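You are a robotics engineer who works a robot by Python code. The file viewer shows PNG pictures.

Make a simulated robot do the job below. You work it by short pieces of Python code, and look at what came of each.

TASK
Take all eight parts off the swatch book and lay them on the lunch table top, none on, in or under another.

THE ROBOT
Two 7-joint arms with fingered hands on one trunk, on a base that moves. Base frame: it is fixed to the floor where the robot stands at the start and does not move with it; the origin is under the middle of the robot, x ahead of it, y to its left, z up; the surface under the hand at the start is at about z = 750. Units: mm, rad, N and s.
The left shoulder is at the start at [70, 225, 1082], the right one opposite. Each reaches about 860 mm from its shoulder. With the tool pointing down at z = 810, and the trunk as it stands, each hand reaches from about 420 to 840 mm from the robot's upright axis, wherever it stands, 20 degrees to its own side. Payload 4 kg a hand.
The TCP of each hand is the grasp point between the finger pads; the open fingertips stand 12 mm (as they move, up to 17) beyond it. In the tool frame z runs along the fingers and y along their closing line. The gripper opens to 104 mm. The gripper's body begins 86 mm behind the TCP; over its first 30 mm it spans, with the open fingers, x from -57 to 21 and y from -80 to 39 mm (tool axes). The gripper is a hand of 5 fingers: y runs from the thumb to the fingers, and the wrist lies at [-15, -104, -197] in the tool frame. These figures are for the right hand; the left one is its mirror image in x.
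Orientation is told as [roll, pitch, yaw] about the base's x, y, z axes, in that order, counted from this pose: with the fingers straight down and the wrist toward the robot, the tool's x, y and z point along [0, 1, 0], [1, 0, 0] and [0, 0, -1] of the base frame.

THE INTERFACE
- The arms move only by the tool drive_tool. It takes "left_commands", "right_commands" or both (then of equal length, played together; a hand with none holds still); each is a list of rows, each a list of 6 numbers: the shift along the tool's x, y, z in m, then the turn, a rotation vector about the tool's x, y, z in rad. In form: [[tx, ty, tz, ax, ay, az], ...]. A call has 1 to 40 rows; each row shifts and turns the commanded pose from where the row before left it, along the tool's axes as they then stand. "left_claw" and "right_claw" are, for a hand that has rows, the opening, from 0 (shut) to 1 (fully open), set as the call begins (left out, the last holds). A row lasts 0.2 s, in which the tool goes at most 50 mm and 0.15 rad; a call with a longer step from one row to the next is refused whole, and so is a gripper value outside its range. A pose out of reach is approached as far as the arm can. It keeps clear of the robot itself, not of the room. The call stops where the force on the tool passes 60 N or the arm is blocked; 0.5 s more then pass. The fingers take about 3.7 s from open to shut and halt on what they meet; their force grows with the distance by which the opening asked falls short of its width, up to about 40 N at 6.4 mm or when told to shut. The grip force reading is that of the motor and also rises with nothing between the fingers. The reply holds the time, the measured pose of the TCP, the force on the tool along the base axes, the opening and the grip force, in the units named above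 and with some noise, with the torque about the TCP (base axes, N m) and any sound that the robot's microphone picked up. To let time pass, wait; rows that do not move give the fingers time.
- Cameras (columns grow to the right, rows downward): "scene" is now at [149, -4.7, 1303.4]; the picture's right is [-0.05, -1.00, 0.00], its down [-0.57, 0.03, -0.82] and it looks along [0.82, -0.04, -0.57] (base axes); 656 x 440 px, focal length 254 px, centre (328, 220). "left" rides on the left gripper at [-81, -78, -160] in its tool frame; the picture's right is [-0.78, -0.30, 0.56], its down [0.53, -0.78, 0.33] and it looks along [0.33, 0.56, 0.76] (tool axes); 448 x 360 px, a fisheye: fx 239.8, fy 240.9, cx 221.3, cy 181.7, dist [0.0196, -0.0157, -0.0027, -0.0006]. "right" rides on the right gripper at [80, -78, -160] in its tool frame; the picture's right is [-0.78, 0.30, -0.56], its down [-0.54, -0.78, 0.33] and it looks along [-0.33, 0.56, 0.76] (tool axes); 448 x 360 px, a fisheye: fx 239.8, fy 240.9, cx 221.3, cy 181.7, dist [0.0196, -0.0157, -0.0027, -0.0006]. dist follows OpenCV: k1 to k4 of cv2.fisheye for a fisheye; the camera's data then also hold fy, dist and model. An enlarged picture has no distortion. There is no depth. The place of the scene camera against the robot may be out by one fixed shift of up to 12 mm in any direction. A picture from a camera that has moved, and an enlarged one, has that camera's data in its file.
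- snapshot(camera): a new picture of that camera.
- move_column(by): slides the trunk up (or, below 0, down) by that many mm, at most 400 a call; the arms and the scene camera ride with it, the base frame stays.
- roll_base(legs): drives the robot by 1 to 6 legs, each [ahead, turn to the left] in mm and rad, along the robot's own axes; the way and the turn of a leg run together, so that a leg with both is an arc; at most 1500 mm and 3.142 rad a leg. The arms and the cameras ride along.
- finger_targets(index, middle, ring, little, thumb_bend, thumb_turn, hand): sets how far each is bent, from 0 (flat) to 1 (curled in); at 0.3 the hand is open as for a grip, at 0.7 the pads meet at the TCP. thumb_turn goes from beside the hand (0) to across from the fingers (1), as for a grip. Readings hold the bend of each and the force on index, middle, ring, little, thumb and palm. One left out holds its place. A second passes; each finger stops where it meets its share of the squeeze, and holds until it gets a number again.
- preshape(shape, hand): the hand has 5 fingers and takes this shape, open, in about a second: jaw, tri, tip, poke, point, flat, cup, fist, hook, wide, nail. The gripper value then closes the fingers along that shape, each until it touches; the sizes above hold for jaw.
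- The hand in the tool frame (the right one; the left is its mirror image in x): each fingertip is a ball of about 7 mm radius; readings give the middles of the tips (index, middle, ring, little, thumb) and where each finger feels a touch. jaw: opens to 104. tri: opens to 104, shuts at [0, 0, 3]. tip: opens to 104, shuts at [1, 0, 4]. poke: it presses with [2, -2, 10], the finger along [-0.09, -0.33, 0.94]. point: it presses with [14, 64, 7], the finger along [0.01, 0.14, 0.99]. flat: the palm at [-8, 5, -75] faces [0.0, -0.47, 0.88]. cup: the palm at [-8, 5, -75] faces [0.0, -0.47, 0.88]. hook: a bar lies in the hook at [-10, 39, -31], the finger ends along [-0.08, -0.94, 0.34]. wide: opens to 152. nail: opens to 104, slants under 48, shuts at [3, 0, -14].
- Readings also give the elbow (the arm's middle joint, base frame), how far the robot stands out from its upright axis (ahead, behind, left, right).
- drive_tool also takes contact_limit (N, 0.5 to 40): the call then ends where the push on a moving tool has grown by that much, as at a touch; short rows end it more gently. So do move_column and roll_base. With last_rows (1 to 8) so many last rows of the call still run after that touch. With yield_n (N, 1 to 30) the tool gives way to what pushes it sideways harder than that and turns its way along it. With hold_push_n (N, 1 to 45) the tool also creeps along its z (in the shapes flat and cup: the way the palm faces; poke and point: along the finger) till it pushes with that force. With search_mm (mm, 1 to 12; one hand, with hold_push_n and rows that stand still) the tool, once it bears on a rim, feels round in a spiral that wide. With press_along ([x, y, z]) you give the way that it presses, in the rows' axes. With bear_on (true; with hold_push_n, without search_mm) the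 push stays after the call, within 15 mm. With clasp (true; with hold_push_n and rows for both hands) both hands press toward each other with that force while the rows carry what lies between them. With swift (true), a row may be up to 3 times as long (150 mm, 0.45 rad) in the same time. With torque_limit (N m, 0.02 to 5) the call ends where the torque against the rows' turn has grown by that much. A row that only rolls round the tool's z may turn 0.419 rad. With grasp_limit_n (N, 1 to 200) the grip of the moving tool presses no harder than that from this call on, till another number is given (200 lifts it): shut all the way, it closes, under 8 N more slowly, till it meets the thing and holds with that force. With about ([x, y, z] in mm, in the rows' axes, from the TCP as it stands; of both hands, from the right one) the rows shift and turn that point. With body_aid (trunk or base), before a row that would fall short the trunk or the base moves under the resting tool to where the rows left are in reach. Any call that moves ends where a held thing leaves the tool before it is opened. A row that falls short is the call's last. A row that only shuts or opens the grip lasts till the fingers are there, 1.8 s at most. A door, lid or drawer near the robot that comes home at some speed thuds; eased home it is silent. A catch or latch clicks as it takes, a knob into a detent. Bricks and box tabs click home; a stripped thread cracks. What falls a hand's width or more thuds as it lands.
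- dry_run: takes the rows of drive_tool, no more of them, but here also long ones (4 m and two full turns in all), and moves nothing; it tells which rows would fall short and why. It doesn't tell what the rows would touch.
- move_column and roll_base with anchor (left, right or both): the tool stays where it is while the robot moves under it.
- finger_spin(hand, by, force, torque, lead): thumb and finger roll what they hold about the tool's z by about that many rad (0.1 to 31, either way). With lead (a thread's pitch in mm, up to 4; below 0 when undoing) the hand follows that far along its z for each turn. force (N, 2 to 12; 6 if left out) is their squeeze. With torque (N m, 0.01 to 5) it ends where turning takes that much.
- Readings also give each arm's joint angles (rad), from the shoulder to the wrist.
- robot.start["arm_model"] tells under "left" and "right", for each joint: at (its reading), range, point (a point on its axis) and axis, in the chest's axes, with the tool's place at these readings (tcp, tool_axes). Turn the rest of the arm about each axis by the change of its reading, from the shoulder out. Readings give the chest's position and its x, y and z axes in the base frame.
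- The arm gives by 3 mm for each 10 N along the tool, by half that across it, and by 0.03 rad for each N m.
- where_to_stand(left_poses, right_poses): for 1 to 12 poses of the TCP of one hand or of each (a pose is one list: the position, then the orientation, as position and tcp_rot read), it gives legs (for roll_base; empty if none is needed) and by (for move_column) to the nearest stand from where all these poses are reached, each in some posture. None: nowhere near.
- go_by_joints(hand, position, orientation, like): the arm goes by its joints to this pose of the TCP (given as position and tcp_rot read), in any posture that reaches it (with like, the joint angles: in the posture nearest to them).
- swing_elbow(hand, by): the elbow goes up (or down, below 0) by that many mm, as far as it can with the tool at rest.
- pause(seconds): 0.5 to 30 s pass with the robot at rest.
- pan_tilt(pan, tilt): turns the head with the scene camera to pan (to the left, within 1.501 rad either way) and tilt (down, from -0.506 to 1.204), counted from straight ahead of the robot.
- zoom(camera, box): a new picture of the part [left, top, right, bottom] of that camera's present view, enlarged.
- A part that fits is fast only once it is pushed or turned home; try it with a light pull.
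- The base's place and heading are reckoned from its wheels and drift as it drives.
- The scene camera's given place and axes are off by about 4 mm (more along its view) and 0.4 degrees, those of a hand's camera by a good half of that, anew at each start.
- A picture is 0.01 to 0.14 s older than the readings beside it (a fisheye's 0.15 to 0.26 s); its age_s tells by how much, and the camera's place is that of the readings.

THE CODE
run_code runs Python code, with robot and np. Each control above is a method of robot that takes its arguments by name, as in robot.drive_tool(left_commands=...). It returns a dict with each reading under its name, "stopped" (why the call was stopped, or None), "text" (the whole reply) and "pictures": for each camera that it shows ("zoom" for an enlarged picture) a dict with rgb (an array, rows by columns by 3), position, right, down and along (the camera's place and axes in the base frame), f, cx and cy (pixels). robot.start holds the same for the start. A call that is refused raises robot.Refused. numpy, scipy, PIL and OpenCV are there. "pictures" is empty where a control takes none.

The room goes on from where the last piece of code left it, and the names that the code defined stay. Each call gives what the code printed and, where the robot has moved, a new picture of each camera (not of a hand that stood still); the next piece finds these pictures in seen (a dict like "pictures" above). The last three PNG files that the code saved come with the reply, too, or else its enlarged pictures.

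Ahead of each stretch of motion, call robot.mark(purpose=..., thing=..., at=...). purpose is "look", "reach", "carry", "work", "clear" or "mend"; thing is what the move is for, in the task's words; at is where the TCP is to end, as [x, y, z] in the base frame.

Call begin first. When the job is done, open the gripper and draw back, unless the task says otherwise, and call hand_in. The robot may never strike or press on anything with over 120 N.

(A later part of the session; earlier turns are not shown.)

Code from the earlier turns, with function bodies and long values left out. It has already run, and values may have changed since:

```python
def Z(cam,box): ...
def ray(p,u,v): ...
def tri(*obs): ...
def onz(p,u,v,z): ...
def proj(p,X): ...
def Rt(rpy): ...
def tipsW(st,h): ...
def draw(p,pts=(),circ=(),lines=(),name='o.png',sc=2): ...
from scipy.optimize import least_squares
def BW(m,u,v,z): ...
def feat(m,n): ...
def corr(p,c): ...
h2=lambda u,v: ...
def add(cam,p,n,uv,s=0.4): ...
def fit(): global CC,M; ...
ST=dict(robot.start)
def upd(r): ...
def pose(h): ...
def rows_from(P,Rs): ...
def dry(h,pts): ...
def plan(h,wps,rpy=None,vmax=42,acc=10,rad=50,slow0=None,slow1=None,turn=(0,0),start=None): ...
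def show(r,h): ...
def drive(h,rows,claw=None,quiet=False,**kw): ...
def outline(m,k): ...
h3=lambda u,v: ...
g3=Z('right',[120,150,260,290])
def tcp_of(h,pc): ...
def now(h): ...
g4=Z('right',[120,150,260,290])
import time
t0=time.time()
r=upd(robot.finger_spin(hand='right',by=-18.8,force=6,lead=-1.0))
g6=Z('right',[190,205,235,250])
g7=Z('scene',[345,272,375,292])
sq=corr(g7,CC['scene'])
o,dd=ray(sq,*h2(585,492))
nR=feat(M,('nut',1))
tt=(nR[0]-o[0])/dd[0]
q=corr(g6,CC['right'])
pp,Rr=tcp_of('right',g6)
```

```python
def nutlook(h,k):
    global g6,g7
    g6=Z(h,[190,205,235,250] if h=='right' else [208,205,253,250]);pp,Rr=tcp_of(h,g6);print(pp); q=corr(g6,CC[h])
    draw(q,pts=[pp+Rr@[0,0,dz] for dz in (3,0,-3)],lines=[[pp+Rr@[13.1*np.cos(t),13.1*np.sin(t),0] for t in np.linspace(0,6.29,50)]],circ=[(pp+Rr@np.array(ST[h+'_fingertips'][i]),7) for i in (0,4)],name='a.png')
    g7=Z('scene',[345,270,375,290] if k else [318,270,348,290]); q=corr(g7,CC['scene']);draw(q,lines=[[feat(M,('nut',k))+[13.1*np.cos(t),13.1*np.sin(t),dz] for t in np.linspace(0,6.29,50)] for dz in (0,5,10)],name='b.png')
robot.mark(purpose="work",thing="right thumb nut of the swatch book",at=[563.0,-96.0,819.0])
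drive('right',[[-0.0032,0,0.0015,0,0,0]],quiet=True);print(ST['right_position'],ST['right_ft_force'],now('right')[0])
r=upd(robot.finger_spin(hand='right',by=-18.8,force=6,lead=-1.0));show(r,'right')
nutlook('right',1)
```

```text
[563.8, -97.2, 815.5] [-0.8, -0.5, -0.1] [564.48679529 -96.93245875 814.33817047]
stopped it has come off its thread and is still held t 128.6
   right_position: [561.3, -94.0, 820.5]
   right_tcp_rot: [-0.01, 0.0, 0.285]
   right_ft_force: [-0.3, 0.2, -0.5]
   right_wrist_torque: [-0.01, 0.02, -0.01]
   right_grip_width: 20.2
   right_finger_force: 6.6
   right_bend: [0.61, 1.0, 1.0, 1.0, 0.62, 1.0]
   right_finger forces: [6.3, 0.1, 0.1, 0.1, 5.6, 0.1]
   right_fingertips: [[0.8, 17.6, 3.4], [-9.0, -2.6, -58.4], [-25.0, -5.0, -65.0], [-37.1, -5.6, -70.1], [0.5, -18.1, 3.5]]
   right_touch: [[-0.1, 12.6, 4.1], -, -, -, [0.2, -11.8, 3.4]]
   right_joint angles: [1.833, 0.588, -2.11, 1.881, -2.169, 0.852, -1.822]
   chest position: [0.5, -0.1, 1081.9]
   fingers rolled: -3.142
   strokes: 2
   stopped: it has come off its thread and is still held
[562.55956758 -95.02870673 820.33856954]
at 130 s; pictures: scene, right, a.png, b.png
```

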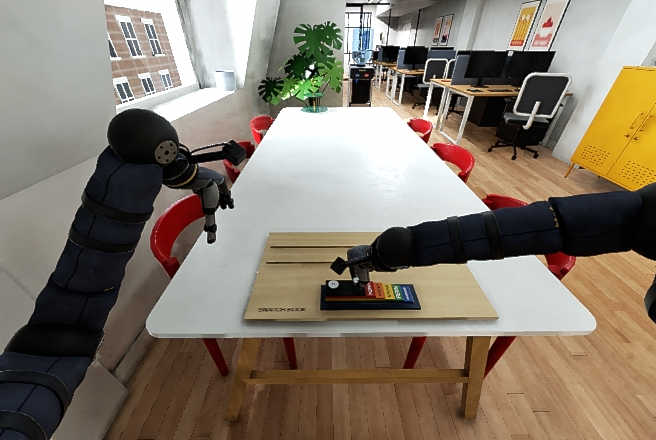

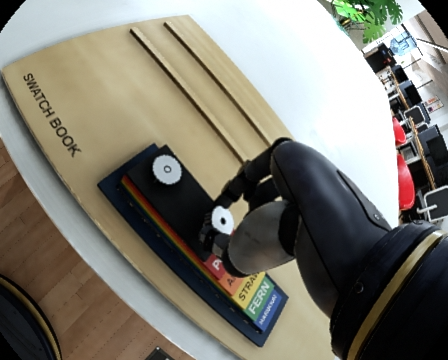

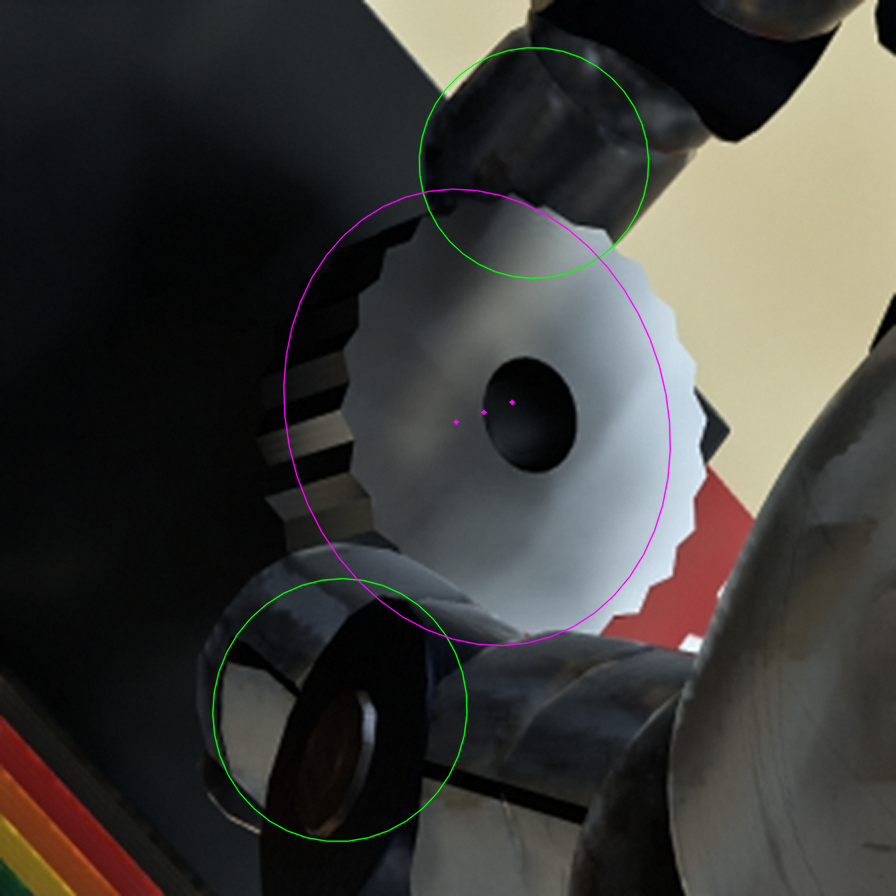

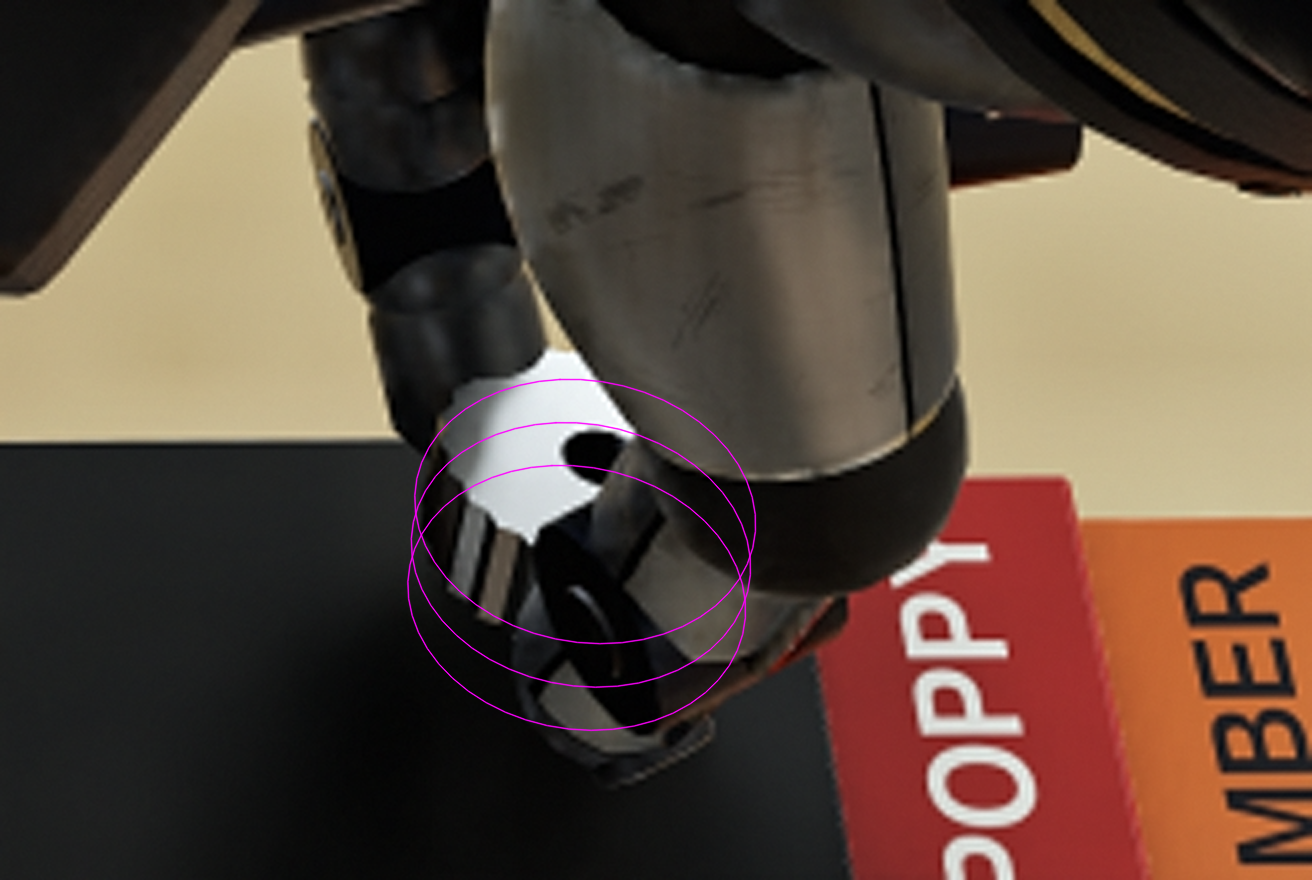

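```python
p0,_=pose('right');T=(497,-476)
rows=plan('right',[(p0[0],p0[1],865),(T[0],T[1],840),(T[0],T[1],772)],[0,0,-0.3],rad=[(30,60),(80,50)],slow0=(10,6),turn=(20,30))
tx=robot.dry_run(right_commands=rows)['text'];print(len(rows),tx)
if 'every row' in tx:
    robot.mark(purpose="carry",thing="right thumb nut",at=[497,-476,760])
    r=drive('right',rows)
    g=Z('right',[120,150,260,290])
```

```text
17 every row is in reach
right fingertips at the last pose, as now bent (base frame): [[518.0, -482.0, 768.0], [493.0, -484.0, 830.0], [486.0, -499.0, 837.0], [482.0, -510.0, 842.0], [489.0, -471.0, 771.0]]
stopped stopped in row 3 (right hand): the held thing left the tool; the commanded pose is now the measured one t 130.7
   right_position: [559.6, -95.6, 838.5]
   right_tcp_rot: [-0.01, 0.0, 0.285]
   right_ft_force: [0.5, -0.3, -0.8]
   right_wrist_torque: [-0.02, 0.0, 0.03]
   right_grip_width: 8.1
   right_finger_force: 0.0
   right_bend: [0.68, 0.95, 0.97, 0.98, 0.7, 1.0]
   right_finger forces: [0.0, 0.1, 0.0, 0.0, 0.0, 0.1]
   right_fingertips: [[1.4, 11.3, 2.9], [-8.7, -3.5, -50.5], [-25.1, -6.5, -58.1], [-36.0, -8.1, -64.1], [0.9, -3.9, 0.8]]
   right_joint angles: [1.871, 0.597, -2.098, 1.894, -2.117, 0.866, -1.854]
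   right joints allow a turn about the tool's z of: [5.585, -0.524]
   chest position: [0.2, -0.1, 1081.9]
   stopped in row 3 (right hand): the held thing left the tool; the commanded pose is now the measured one
at 131 s; pictures: scene, right, 089_zoom.png
```

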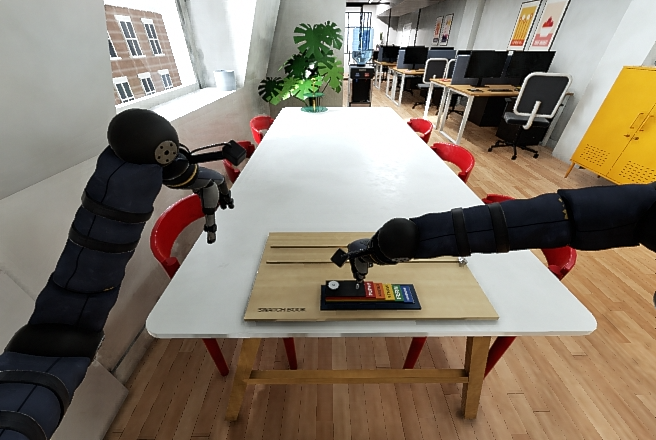

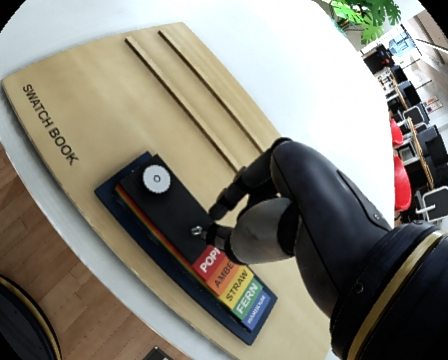

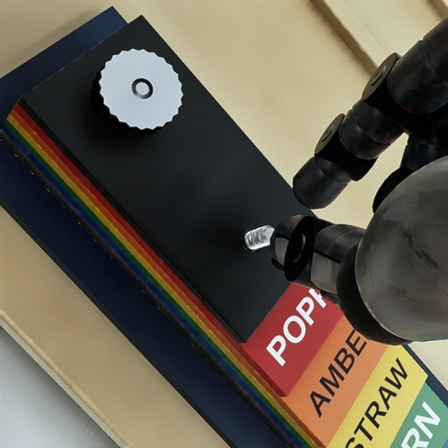

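```python
print(r['text'])
s1=robot.snapshot(camera='scene')['pictures']['scene']
n1=Z('scene',[435,240,495,280]); n2=Z('scene',[400,220,610,350]); n3=Z('right',[185,205,235,255])
```

```text
time_s: 130.7
left_position: [577.7, 196.6, 1009.0]
left_tcp_rot: [-0.001, -0.001, -0.001]
left_ft_force: [0.7, -0.5, -0.6]
left_wrist_torque: [-0.03, 0.05, 0.02]
left_grip_width: 103.8
left_finger_force: 0.1
left_shape: jaw
left_bend: [0.3, 0.3, 0.3, 0.3, 0.3, 0.97]
left_finger forces: [0.1, 0.1, 0.1, 0.1, 0.0, 0.0]
left_fingertips: [[-6.0, 58.7, 3.2], [10.9, 59.1, 3.6], [28.3, 60.1, 0.1], [42.7, 56.7, -19.3], [0.2, -59.2, 2.3]]
left_joint angles: [1.11, 0.454, -0.464, 1.829, 0.654, -2.009, 0.586]
left_elbow: [345.8, 363.5, 967.9]
right_position: [559.6, -95.6, 838.5]
right_tcp_rot: [-0.01, 0.0, 0.285]
right_ft_force: [0.5, -0.3, -0.8]
right_wrist_torque: [-0.02, 0.0, 0.03]
right_grip_width: 8.1
right_finger_force: 0.0
right_shape: tip
right_bend: [0.68, 0.95, 0.97, 0.98, 0.7, 1.0]
right_finger forces: [0.0, 0.1, 0.0, 0.0, 0.0, 0.1]
right_fingertips: [[1.4, 11.3, 2.9], [-8.7, -3.5, -50.5], [-25.1, -6.5, -58.1], [-36.0, -8.1, -64.1], [0.9, -3.9, 0.8]]
right_joint angles: [1.871, 0.597, -2.098, 1.894, -2.117, 0.866, -1.854]
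right_elbow: [340.2, -395.8, 1156.6]
right joints allow a turn about the tool's z of: [5.585, -0.524]
trunk travel left (down, up): [-578.0, 362.0]
robot x, y, heading: [1.2, -0.7, -0.002]
stands out: [654.0, 270.0, 437.0, 472.0]
chest position: [0.2, -0.1, 1081.9]
chest axes: [[1.0, 0.0001, 0.0], [-0.0001, 1.0, -0.0001], [0.0, 0.0001, 1.0]]
head pan, tilt: [-0.047, 0.613]
stopped in row 3 (right hand): the held thing left the tool; the commanded pose is now the measured one
at 131 s; pictures: 092_zoom.png, 093_zoom.png, 094_zoom.png
```

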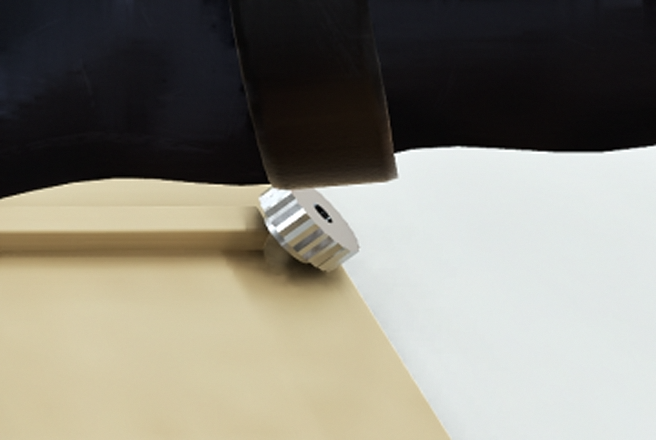

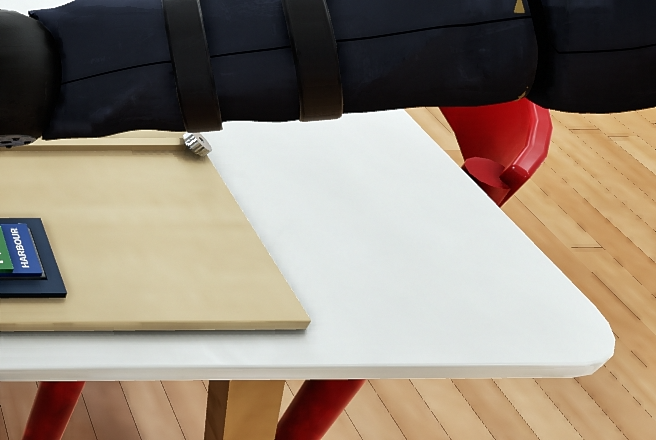

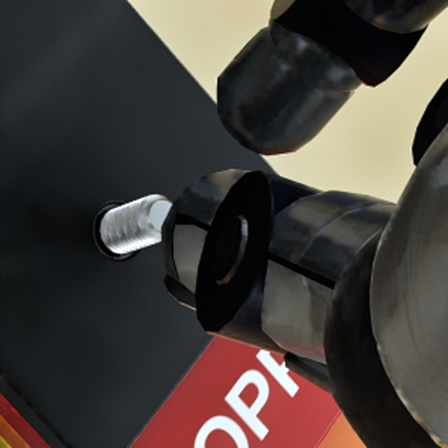

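```python
time.sleep(1)
n4=Z('scene',[448,250,478,270]);draw(n4,name='a.png')
q=corr(n1,CC['scene'])
for z_ in (768,772,776): print(onz(q,323,213,z_))
print('rail end',onz(q,262,233,767),onz(q,255,206,767),'board edge',onz(q,345,268,761),onz(q,450,438,761))
print(proj(n4,onz(n1,323,213,770))*2)
```

```text
[ 677.9 -439.5  768. ]
[ 674.  -436.3  772. ]
[ 670. -433.  776.]
rail end [ 672.2 -419.9  767. ] [ 682.6 -422.9  767. ] board edge [ 663.7 -440.8  761. ] [ 603.8 -437.8  761. ]
[704.4427339  419.45597573]
at 131 s; pictures: a.png
```

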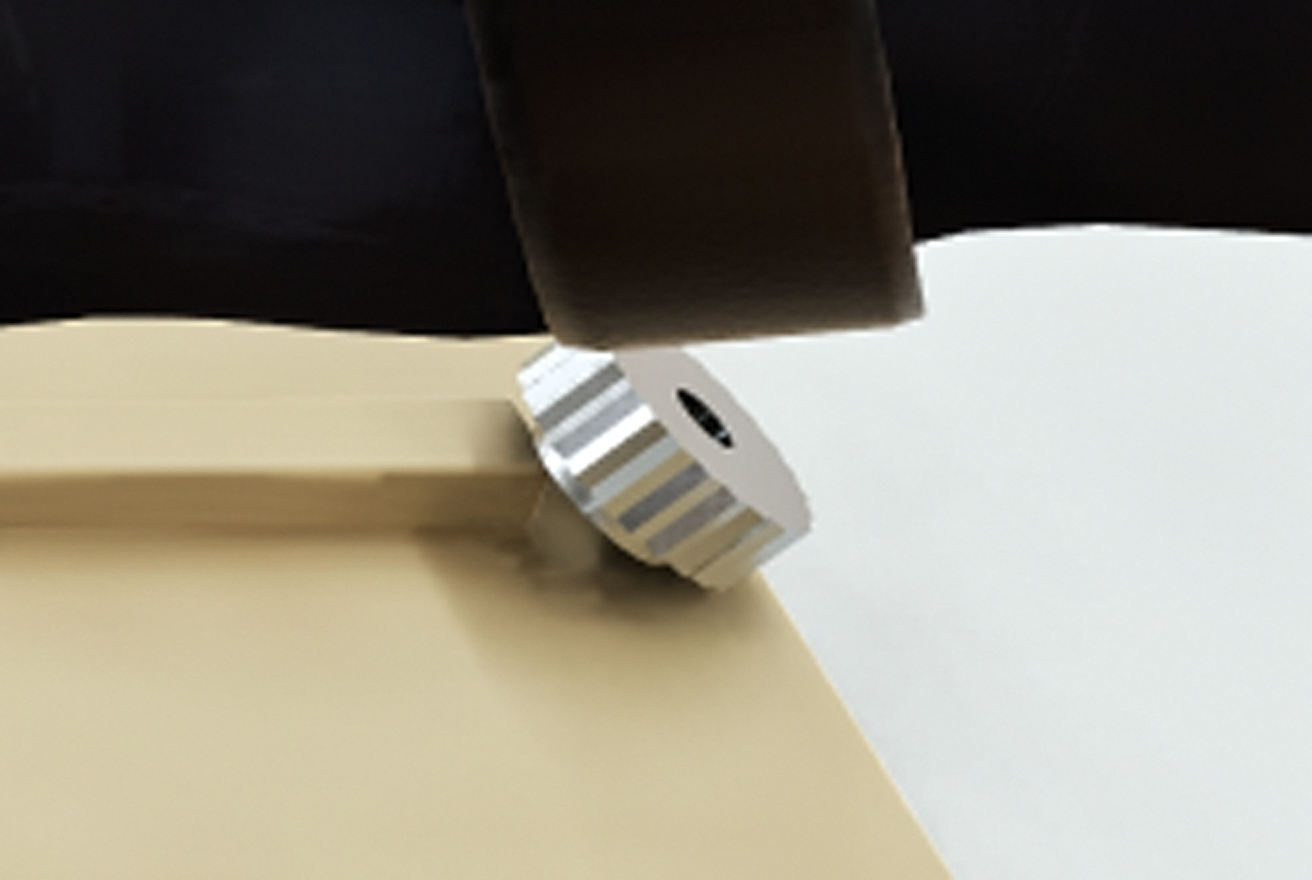

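```python
robot.mark(purpose="mend",thing="right thumb nut that slipped out",at=[672,-432,775])
r=upd(robot.pause(seconds=1.0));show(r,'right')
n2=Z('scene',[400,220,610,350])
```

```text
stopped None t 132.0
   right_position: [559.7, -95.6, 838.3]
   right_tcp_rot: [-0.01, 0.0, 0.285]
   right_ft_force: [-0.2, -0.4, -0.3]
   right_mean force: [-0.12, -0.05, 0.03]
   right_wrist_torque: [-0.01, 0.02, 0.05]
   right_grip_width: 0.0
   right_finger_force: 3.1
   right_bend: [0.69, 0.97, 0.99, 1.0, 0.7, 1.0]
   right_finger forces: [0.1, 0.1, 0.1, 0.1, 0.0, 0.1]
   right_fingertips: [[1.7, 6.7, 3.5], [-9.0, -4.1, -52.7], [-25.1, -7.8, -60.6], [-36.2, -9.0, -66.7], [-0.9, -4.9, 1.7]]
   right_joint angles: [1.869, 0.597, -2.098, 1.894, -2.119, 0.866, -1.854]
   chest position: [0.4, -0.1, 1081.9]
at 132 s; pictures: scene, 097_zoom.png
```

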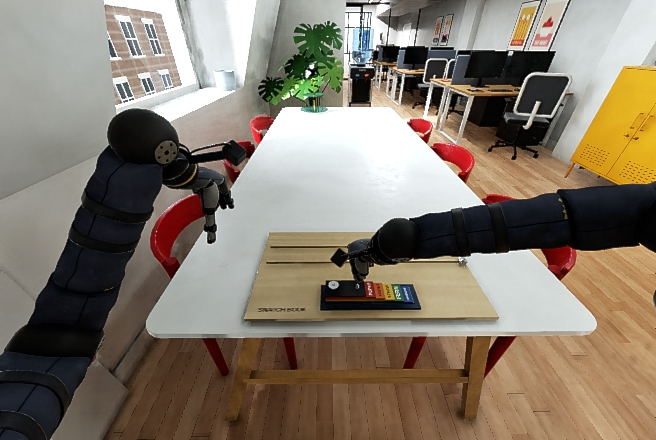

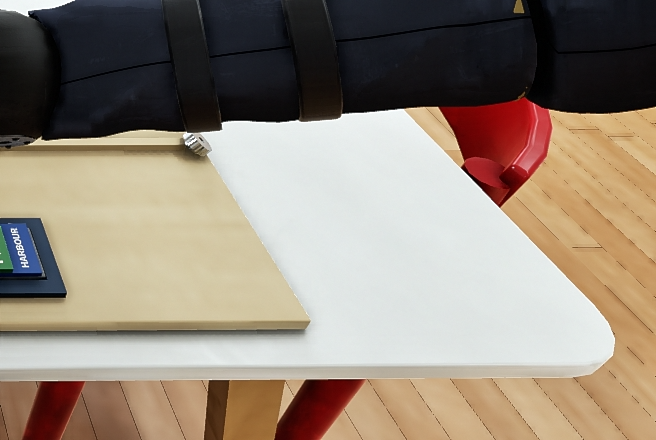

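```python
def fitnut(views,x0,zb=761,rn=12.8,hn=10,wz=1):
    def res(x):
        C=x[:3];n=np.array([x[3],x[4],1]);n/=np.linalg.norm(n);r_=[]
        for q,rim,cen,rim2 in views:
            for uv in rim:
                o,dd=ray(q,*uv);X=o+dd*((C-o)@n)/(dd@n);r_.append(np.linalg.norm(X-C)-rn)
            for uv in rim2:
                o,dd=ray(q,*uv);C2=C-x[5]*n;X=o+dd*((C2-o)@n)/(dd@n);r_.append(np.linalg.norm(X-C2)-rn)
            o,dd=ray(q,*cen);r_+=list(2*np.cross(C-o,dd))
        r_.append(wz*(C[2]-x[5]*n[2]-rn*np.hypot(n[0],n[1])-zb));r_.append(.1*(x[5]-hn));return r_
    s=least_squares(res,list(x0)+[hn]);n=np.array([s.x[3],s.x[4],1]);n/=np.linalg.norm(n)
    print('top',s.x[:3].round(1),'n',n.round(2),'tilt',np.degrees(np.arccos(n[2])).round(),'h',s.x[5].round(1),'rms',np.std(s.fun).round(2));return s.x[:3],n,s.x[5]
v1=(corr(n4,CC['scene']),[h2(*x) for x in [(612,352),(630,385),(655,415),(672,445),(698,465),(722,490),(755,510),(780,530),(810,530),(808,495),(785,455),(760,410),(725,370),(690,348)]],h2(705,417),[h2(*x) for x in [(517,375),(530,415),(552,455),(585,505),(625,535),(660,560),(718,590)]])
Cn,nn,hn=fitnut([v1],[670,-433,776,0.2,-0.6])
mid=Cn-nn*hn/2;print(mid)
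```

```text
top [ 670.7 -433.4  776. ] n [-0.08 -0.54  0.83] tilt 33.0 h 9.5 rms 0.67
[ 671.06410363 -430.84237832  771.98593271]
at 132 s; pictures: none, as the robot has not moved
```

```python
rpyN=[0.38,0,-0.17];Rn=Rt(rpyN);hov=mid-Rn[:,2]*34;print(hov)
p0,_=pose('right')
rows=plan('right',[mid-Rn[:,2]*85,hov],rpyN,rad=[(100,45)],turn=(0,15))
tx=robot.dry_run(right_commands=rows+[[0,0,0.03,0,0,0]])['text'];print(len(rows),tx)
if 'every row' in tx:
    robot.mark(purpose="mend",thing="right thumb nut that slipped out",at=[671,-432,776])
    show(upd(robot.preshape(shape='tri',hand='right')),'right')
    r=drive('right',rows,claw=40/104,grasp_limit_n=4)
    def handlook(h,pts=(),lines=(),name='a.png',box=None,sc=3):
        g=Z(h,box or ([165,170,265,280] if h=='right' else [178,170,278,280]));pp,Rr=tcp_of(h,g);print('tcp by cam',pp.round(1));q=corr(g,CC[h])
        draw(q,pts=pts,lines=lines,circ=[(pp+Rr@np.array(ST[h+'_fingertips'][i]),7) for i in (0,1,4)],name=name,sc=sc);return q,pp,Rr
    q,pp,Rr=handlook('right',pts=[Cn])
    n5=Z('scene',[440,235,500,275]);draw(corr(n5,CC['scene']),pts=[Cn],circ=[(X,7) for X in tipsW(ST,'right')[[0,1,4]]],name='b.png')
```

```text
[ 668.93049495 -443.27187951  803.56053032]
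14 every row is in reach
right fingertips at the last pose, as now bent (base frame): [[680.0, -429.0, 772.0], [664.0, -458.0, 821.0], [657.0, -475.0, 823.0], [655.0, -487.0, 824.0], [667.0, -430.0, 773.0]]
stopped None t 132.9
   right_position: [559.7, -95.5, 838.3]
   right_tcp_rot: [-0.009, 0.0, 0.289]
   right_ft_force: [-1.3, -0.4, -0.3]
   right_wrist_torque: [0.04, 0.0, 0.02]
   right_grip_width: 92.9
   right_finger_force: 0.1
   right_bend: [0.31, 0.37, 0.96, 0.97, 0.34, 0.98]
   right_finger forces: [0.0, 0.0, 0.0, 0.0, 0.0, 0.0]
   right_fingertips: [[8.2, 56.1, 3.3], [-9.1, 49.4, 3.7], [-23.9, -7.1, -55.8], [-35.4, -7.9, -62.9], [-0.1, -57.2, 1.2]]
   right_joint angles: [1.869, 0.597, -2.098, 1.892, -2.117, 0.866, -1.854]
   chest position: [0.4, -0.1, 1081.9]
stopped None t 136.3
   right_position: [670.2, -441.7, 801.9]
   right_tcp_rot: [0.379, 0.003, -0.169]
   right_ft_force: [0.2, 0.1, 0.2]
   right_wrist_torque: [-0.03, 0.03, 0.0]
   right_grip_width: 39.8
   right_finger_force: 0.1
   right_bend: [0.55, 0.54, 0.95, 0.96, 0.54, 1.0]
   right_finger forces: [0.1, 0.0, 0.0, 0.1, 0.0, 0.1]
   right_fingertips: [[8.9, 27.0, 3.9], [-8.8, 27.2, 3.9], [-25.0, -6.9, -56.3], [-37.1, -7.9, -62.0], [-0.1, -27.5, 2.3]]
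   right_joint angles: [1.478, 1.037, -1.78, 1.075, -1.168, 0.6, -3.005]
   right joints allow a turn about the tool's z of: [1.745, 0.0]
   chest position: [0.0, 0.6, 1084.0]
tcp by cam [ 671.4 -441.3  802. ]
at 136 s; pictures: scene, right, a.png, b.png
```

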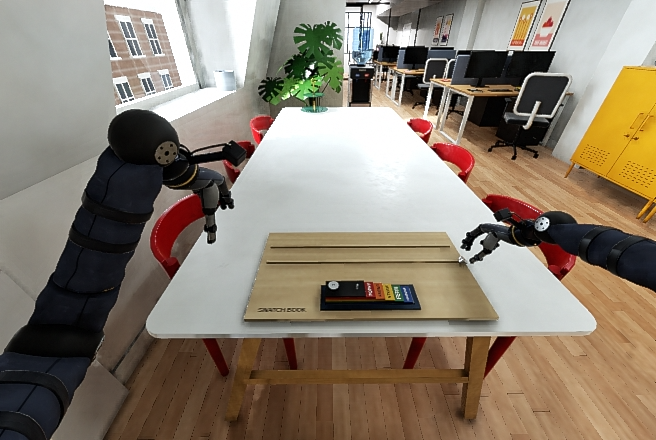

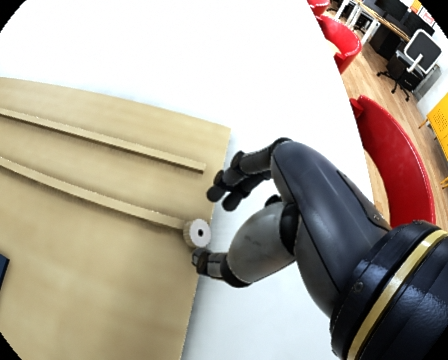

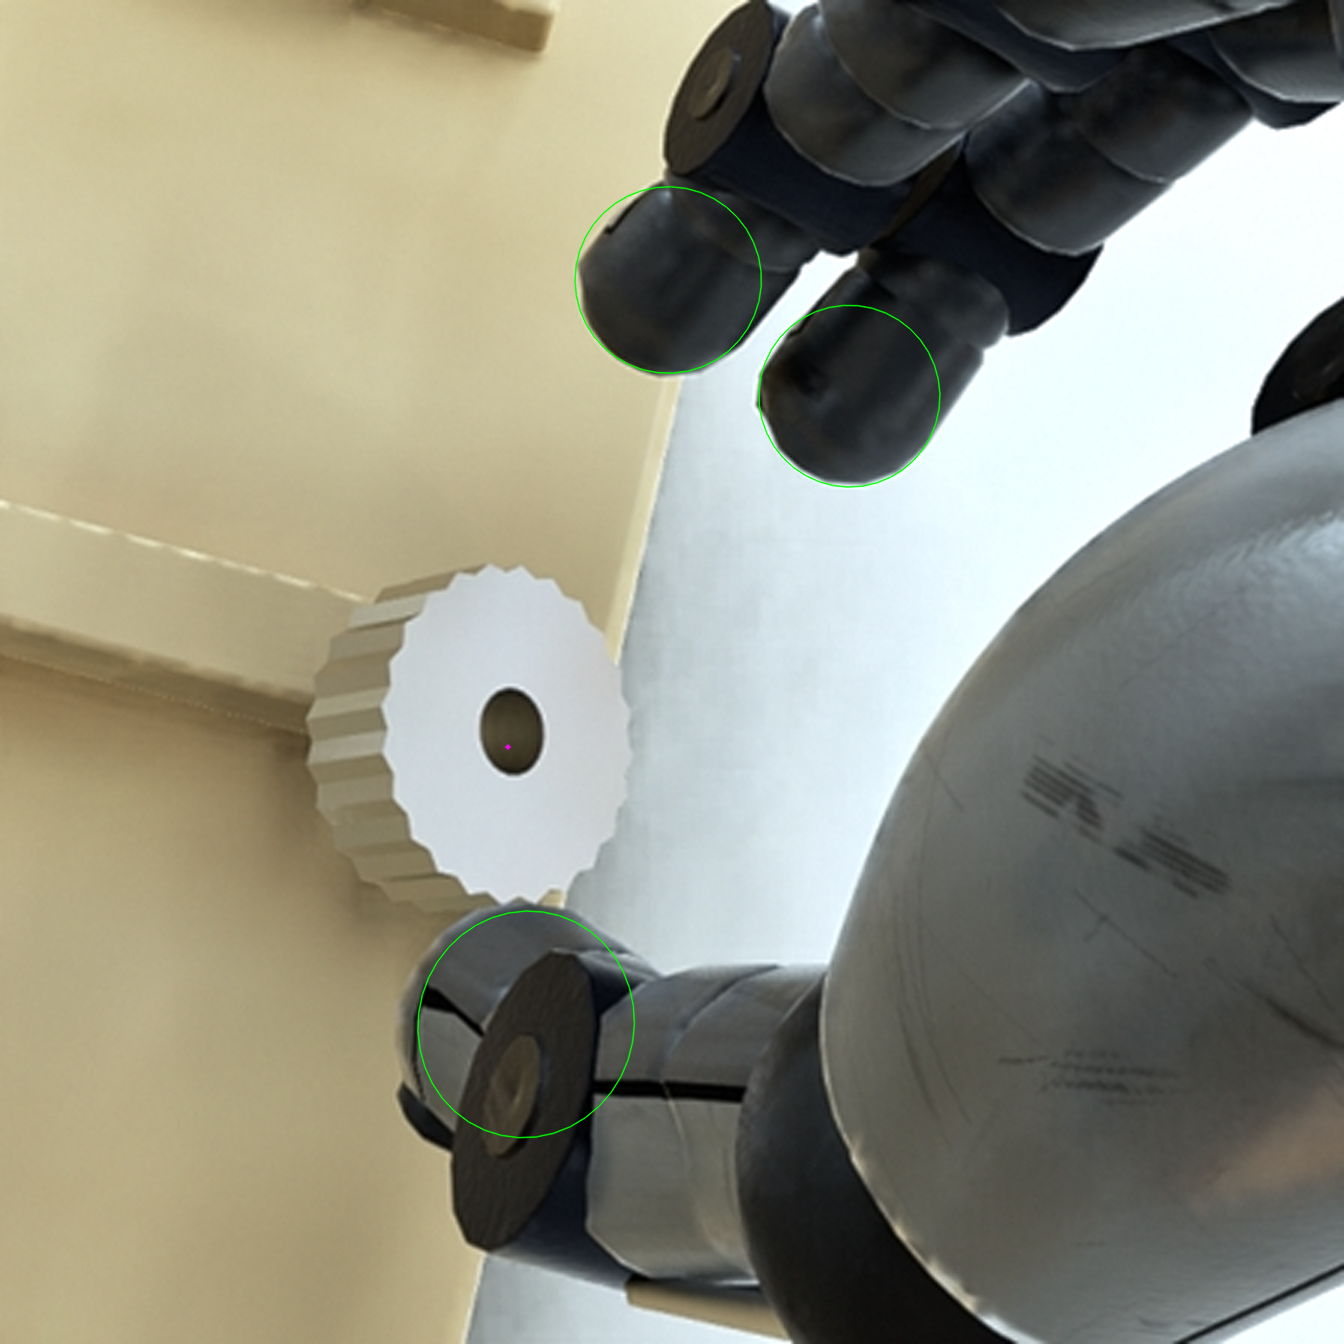

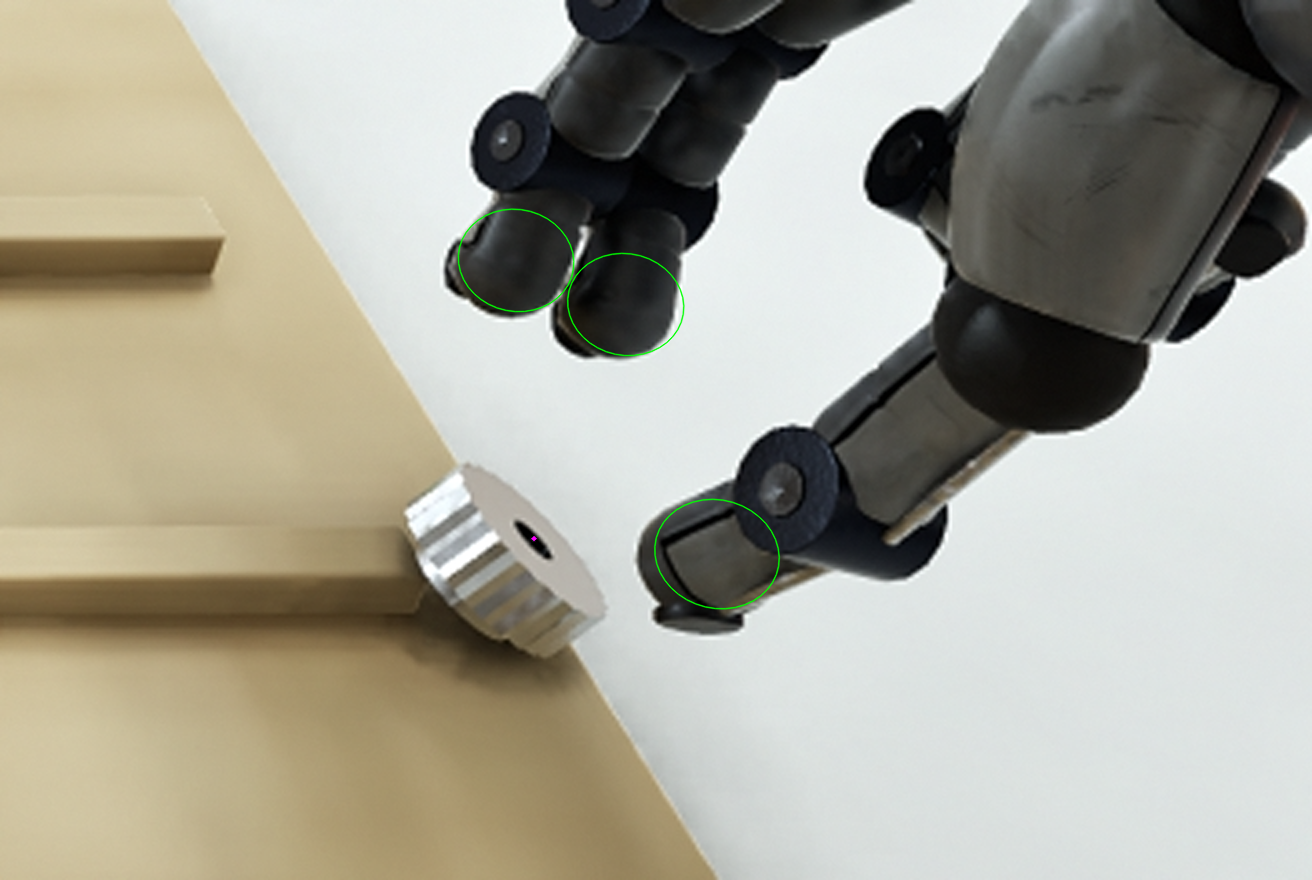

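```python
v2=(q,[h3(*x) for x in [(492,565),(455,575),(425,595),(403,625),(388,665),(383,710),(383,755),(392,800),(408,840),(432,870),(465,892),(500,903),(540,902),(600,858),(622,815),(632,760),(632,712),(622,670),(605,632),(582,600),(553,578)]],h3(512,731),[h3(*x) for x in [(380,590),(350,612),(328,640),(313,678),(307,720),(308,765),(317,810),(335,848),(360,880),(392,903)]])
Cn,nn,hn=fitnut([v1,v2],[670,-433,776,0,-0.6],wz=0.1)
mid=Cn-nn*hn/2;mt=Rr.T@(mid-pp);print(mid,mt,Rr.T@nn,'lowest',Cn[2]-hn*nn[2]-12.8*np.hypot(*nn[:2]))
dlt=mt-np.array([0,1.0,4.3])
for i in (0,1,4): print(pp+Rr@(dlt+ST['right_fingertips'][i]))
def ramp(d,n):
    w=np.sin(np.pi*(np.arange(n)+.5)/n);w/=w.sum();d=np.r_[np.array(d,float),np.zeros(6-len(d))];d[:3]/=1000
    return [list(d*x) for x in w]
rows=ramp(dlt,7)
tx=robot.dry_run(right_commands=rows)['text'];print(tx)
if 'every row' in tx and abs(mt[2]-34)<5:
    robot.mark(purpose="mend",thing="right thumb nut that slipped out",at=[float(x) for x in pp+Rr@dlt])
    r=drive('right',rows,claw=33/104,contact_limit=3)
    q,pp,Rr=handlook('right',pts=[Cn],sc=2)
    n5=Z('scene',[440,240,500,280]);draw(corr(n5,CC['scene']),pts=[Cn],circ=[(X,7) for X in tipsW(ST,'right')[[0,1,4]]],name='b.png')
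```

```text
top [ 671.8 -433.8  775.4] n [-0.09 -0.55  0.83] tilt 34.0 h 9.5 rms 0.54
[ 672.21028212 -431.16006157  771.48103681] [-1.91195075 -0.8563169  32.10586657] [-0.2060566   0.00289745 -0.97853578] lowest 760.426179907105
[ 699.21125946 -427.50704455  775.08279879]
[ 696.64150346 -443.74631624  768.52441416]
[ 643.97712597 -427.21537856  773.3753361 ]
every row is in reach
right fingertips at the last pose, as now bent (base frame): [[698.0, -428.0, 776.0], [695.0, -445.0, 769.0], [656.0, -476.0, 819.0], [652.0, -489.0, 820.0], [642.0, -428.0, 774.0]]
stopped None t 138.2
   right_position: [669.3, -434.0, 778.0]
   right_tcp_rot: [0.379, 0.003, -0.169]
   right_ft_force: [-0.3, -0.6, 0.2]
   right_wrist_torque: [0.01, -0.04, 0.02]
   right_grip_width: 32.7
   right_finger_force: 0.0
   right_bend: [0.57, 0.57, 0.95, 0.96, 0.57, 1.0]
   right_finger forces: [0.0, 0.6, 0.0, 0.0, 0.0, 0.0]
   right_fingertips: [[8.8, 23.7, 3.9], [-8.8, 24.3, 4.1], [-25.0, -6.9, -56.3], [-37.1, -7.9, -62.0], [0.3, -23.8, 3.2]]
   right_touch: [-, [-11.2, 22.4, 11.7], -, -, -]
   right_joint angles: [1.424, 1.018, -1.775, 1.068, -1.164, 0.55, -3.011]
   right joints allow a turn about the tool's z of: [1.745, 0.0]
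   chest position: [0.0, 0.7, 1084.0]
tcp by cam [ 669.7 -434.7  775.6]
at 138 s; pictures: scene, right, a.png, b.png
```

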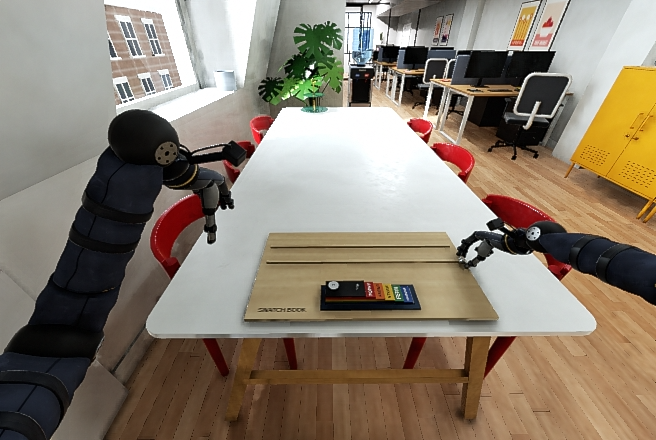

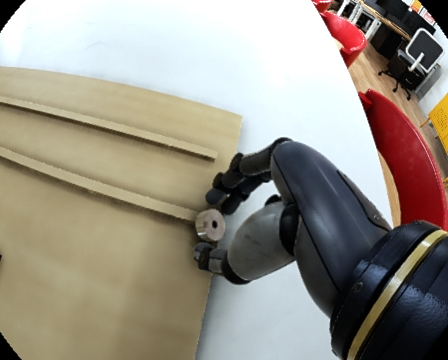

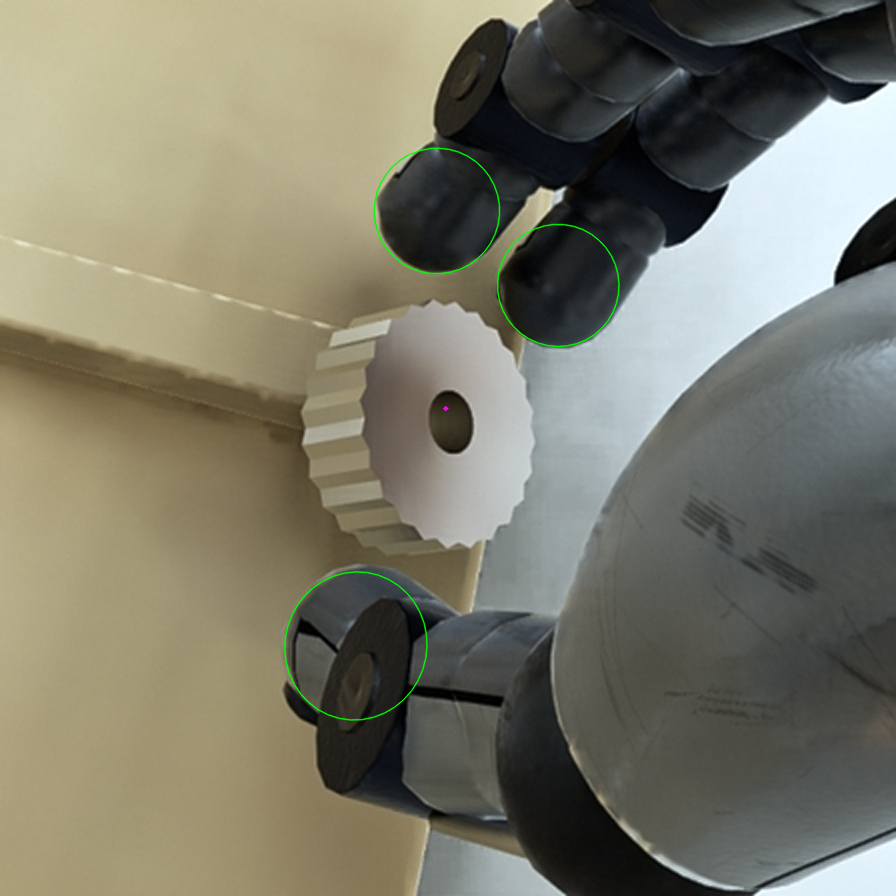

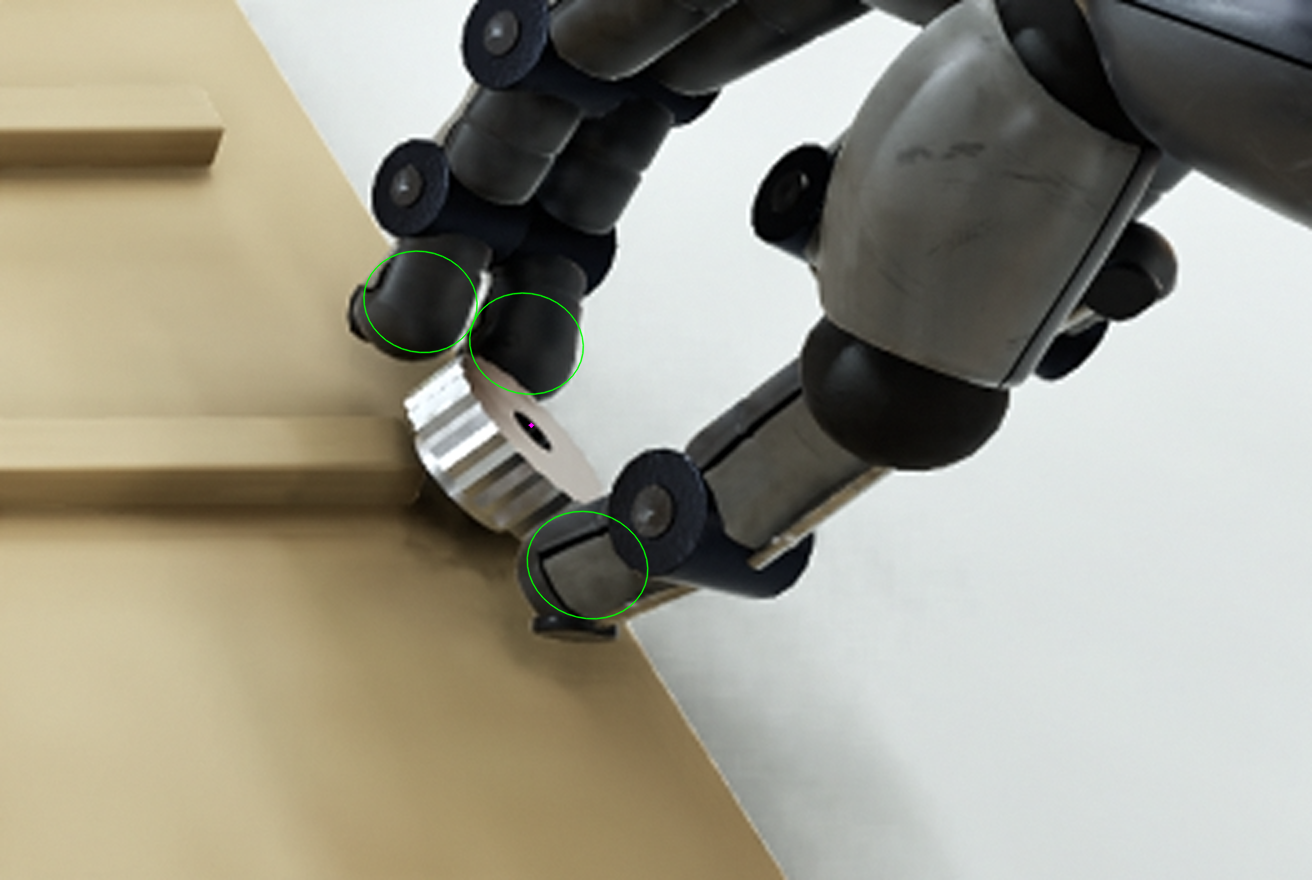

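```python
r=drive('right',[[0,-0.0005,-0.0004,0,0,0]]+[[0]*6]*3,claw=0,grasp_limit_n=4)
q,pp,Rr=handlook('right',sc=2)
n5=Z('scene',[440,240,500,280]);draw(corr(n5,CC['scene']),name='b.png',sc=1)
```

```text
stopped None t 140.1
   right_position: [669.0, -434.3, 778.2]
   right_tcp_rot: [0.379, 0.003, -0.169]
   right_ft_force: [1.1, -0.7, 0.0]
   right_mean force: [0.07, -0.73, 1.13]
   right_wrist_torque: [0.0, 0.0, -0.01]
   right_grip_width: 19.2
   right_finger_force: 4.2
   right_bend: [0.63, 0.63, 0.99, 1.0, 0.62, 1.0]
   right_finger forces: [3.1, 1.8, 0.0, 0.1, 4.1, 0.0]
   right_fingertips: [[9.0, 16.3, 3.2], [-8.0, 16.4, 4.2], [-24.2, -7.2, -63.0], [-37.1, -6.7, -67.0], [-0.8, -18.8, 3.3]]
   right_touch: [[8.0, 11.1, 4.1], [-6.1, 12.0, 4.1], -, -, [-1.1, -13.3, 2.9]]
   right_joint angles: [1.426, 1.018, -1.775, 1.068, -1.164, 0.55, -3.011]
   right joints allow a turn about the tool's z of: [1.745, 0.0]
   chest position: [-0.2, 0.7, 1084.0]
tcp by cam [ 669.6 -435.   775.6]
at 140 s; pictures: scene, right, a.png, b.png
```

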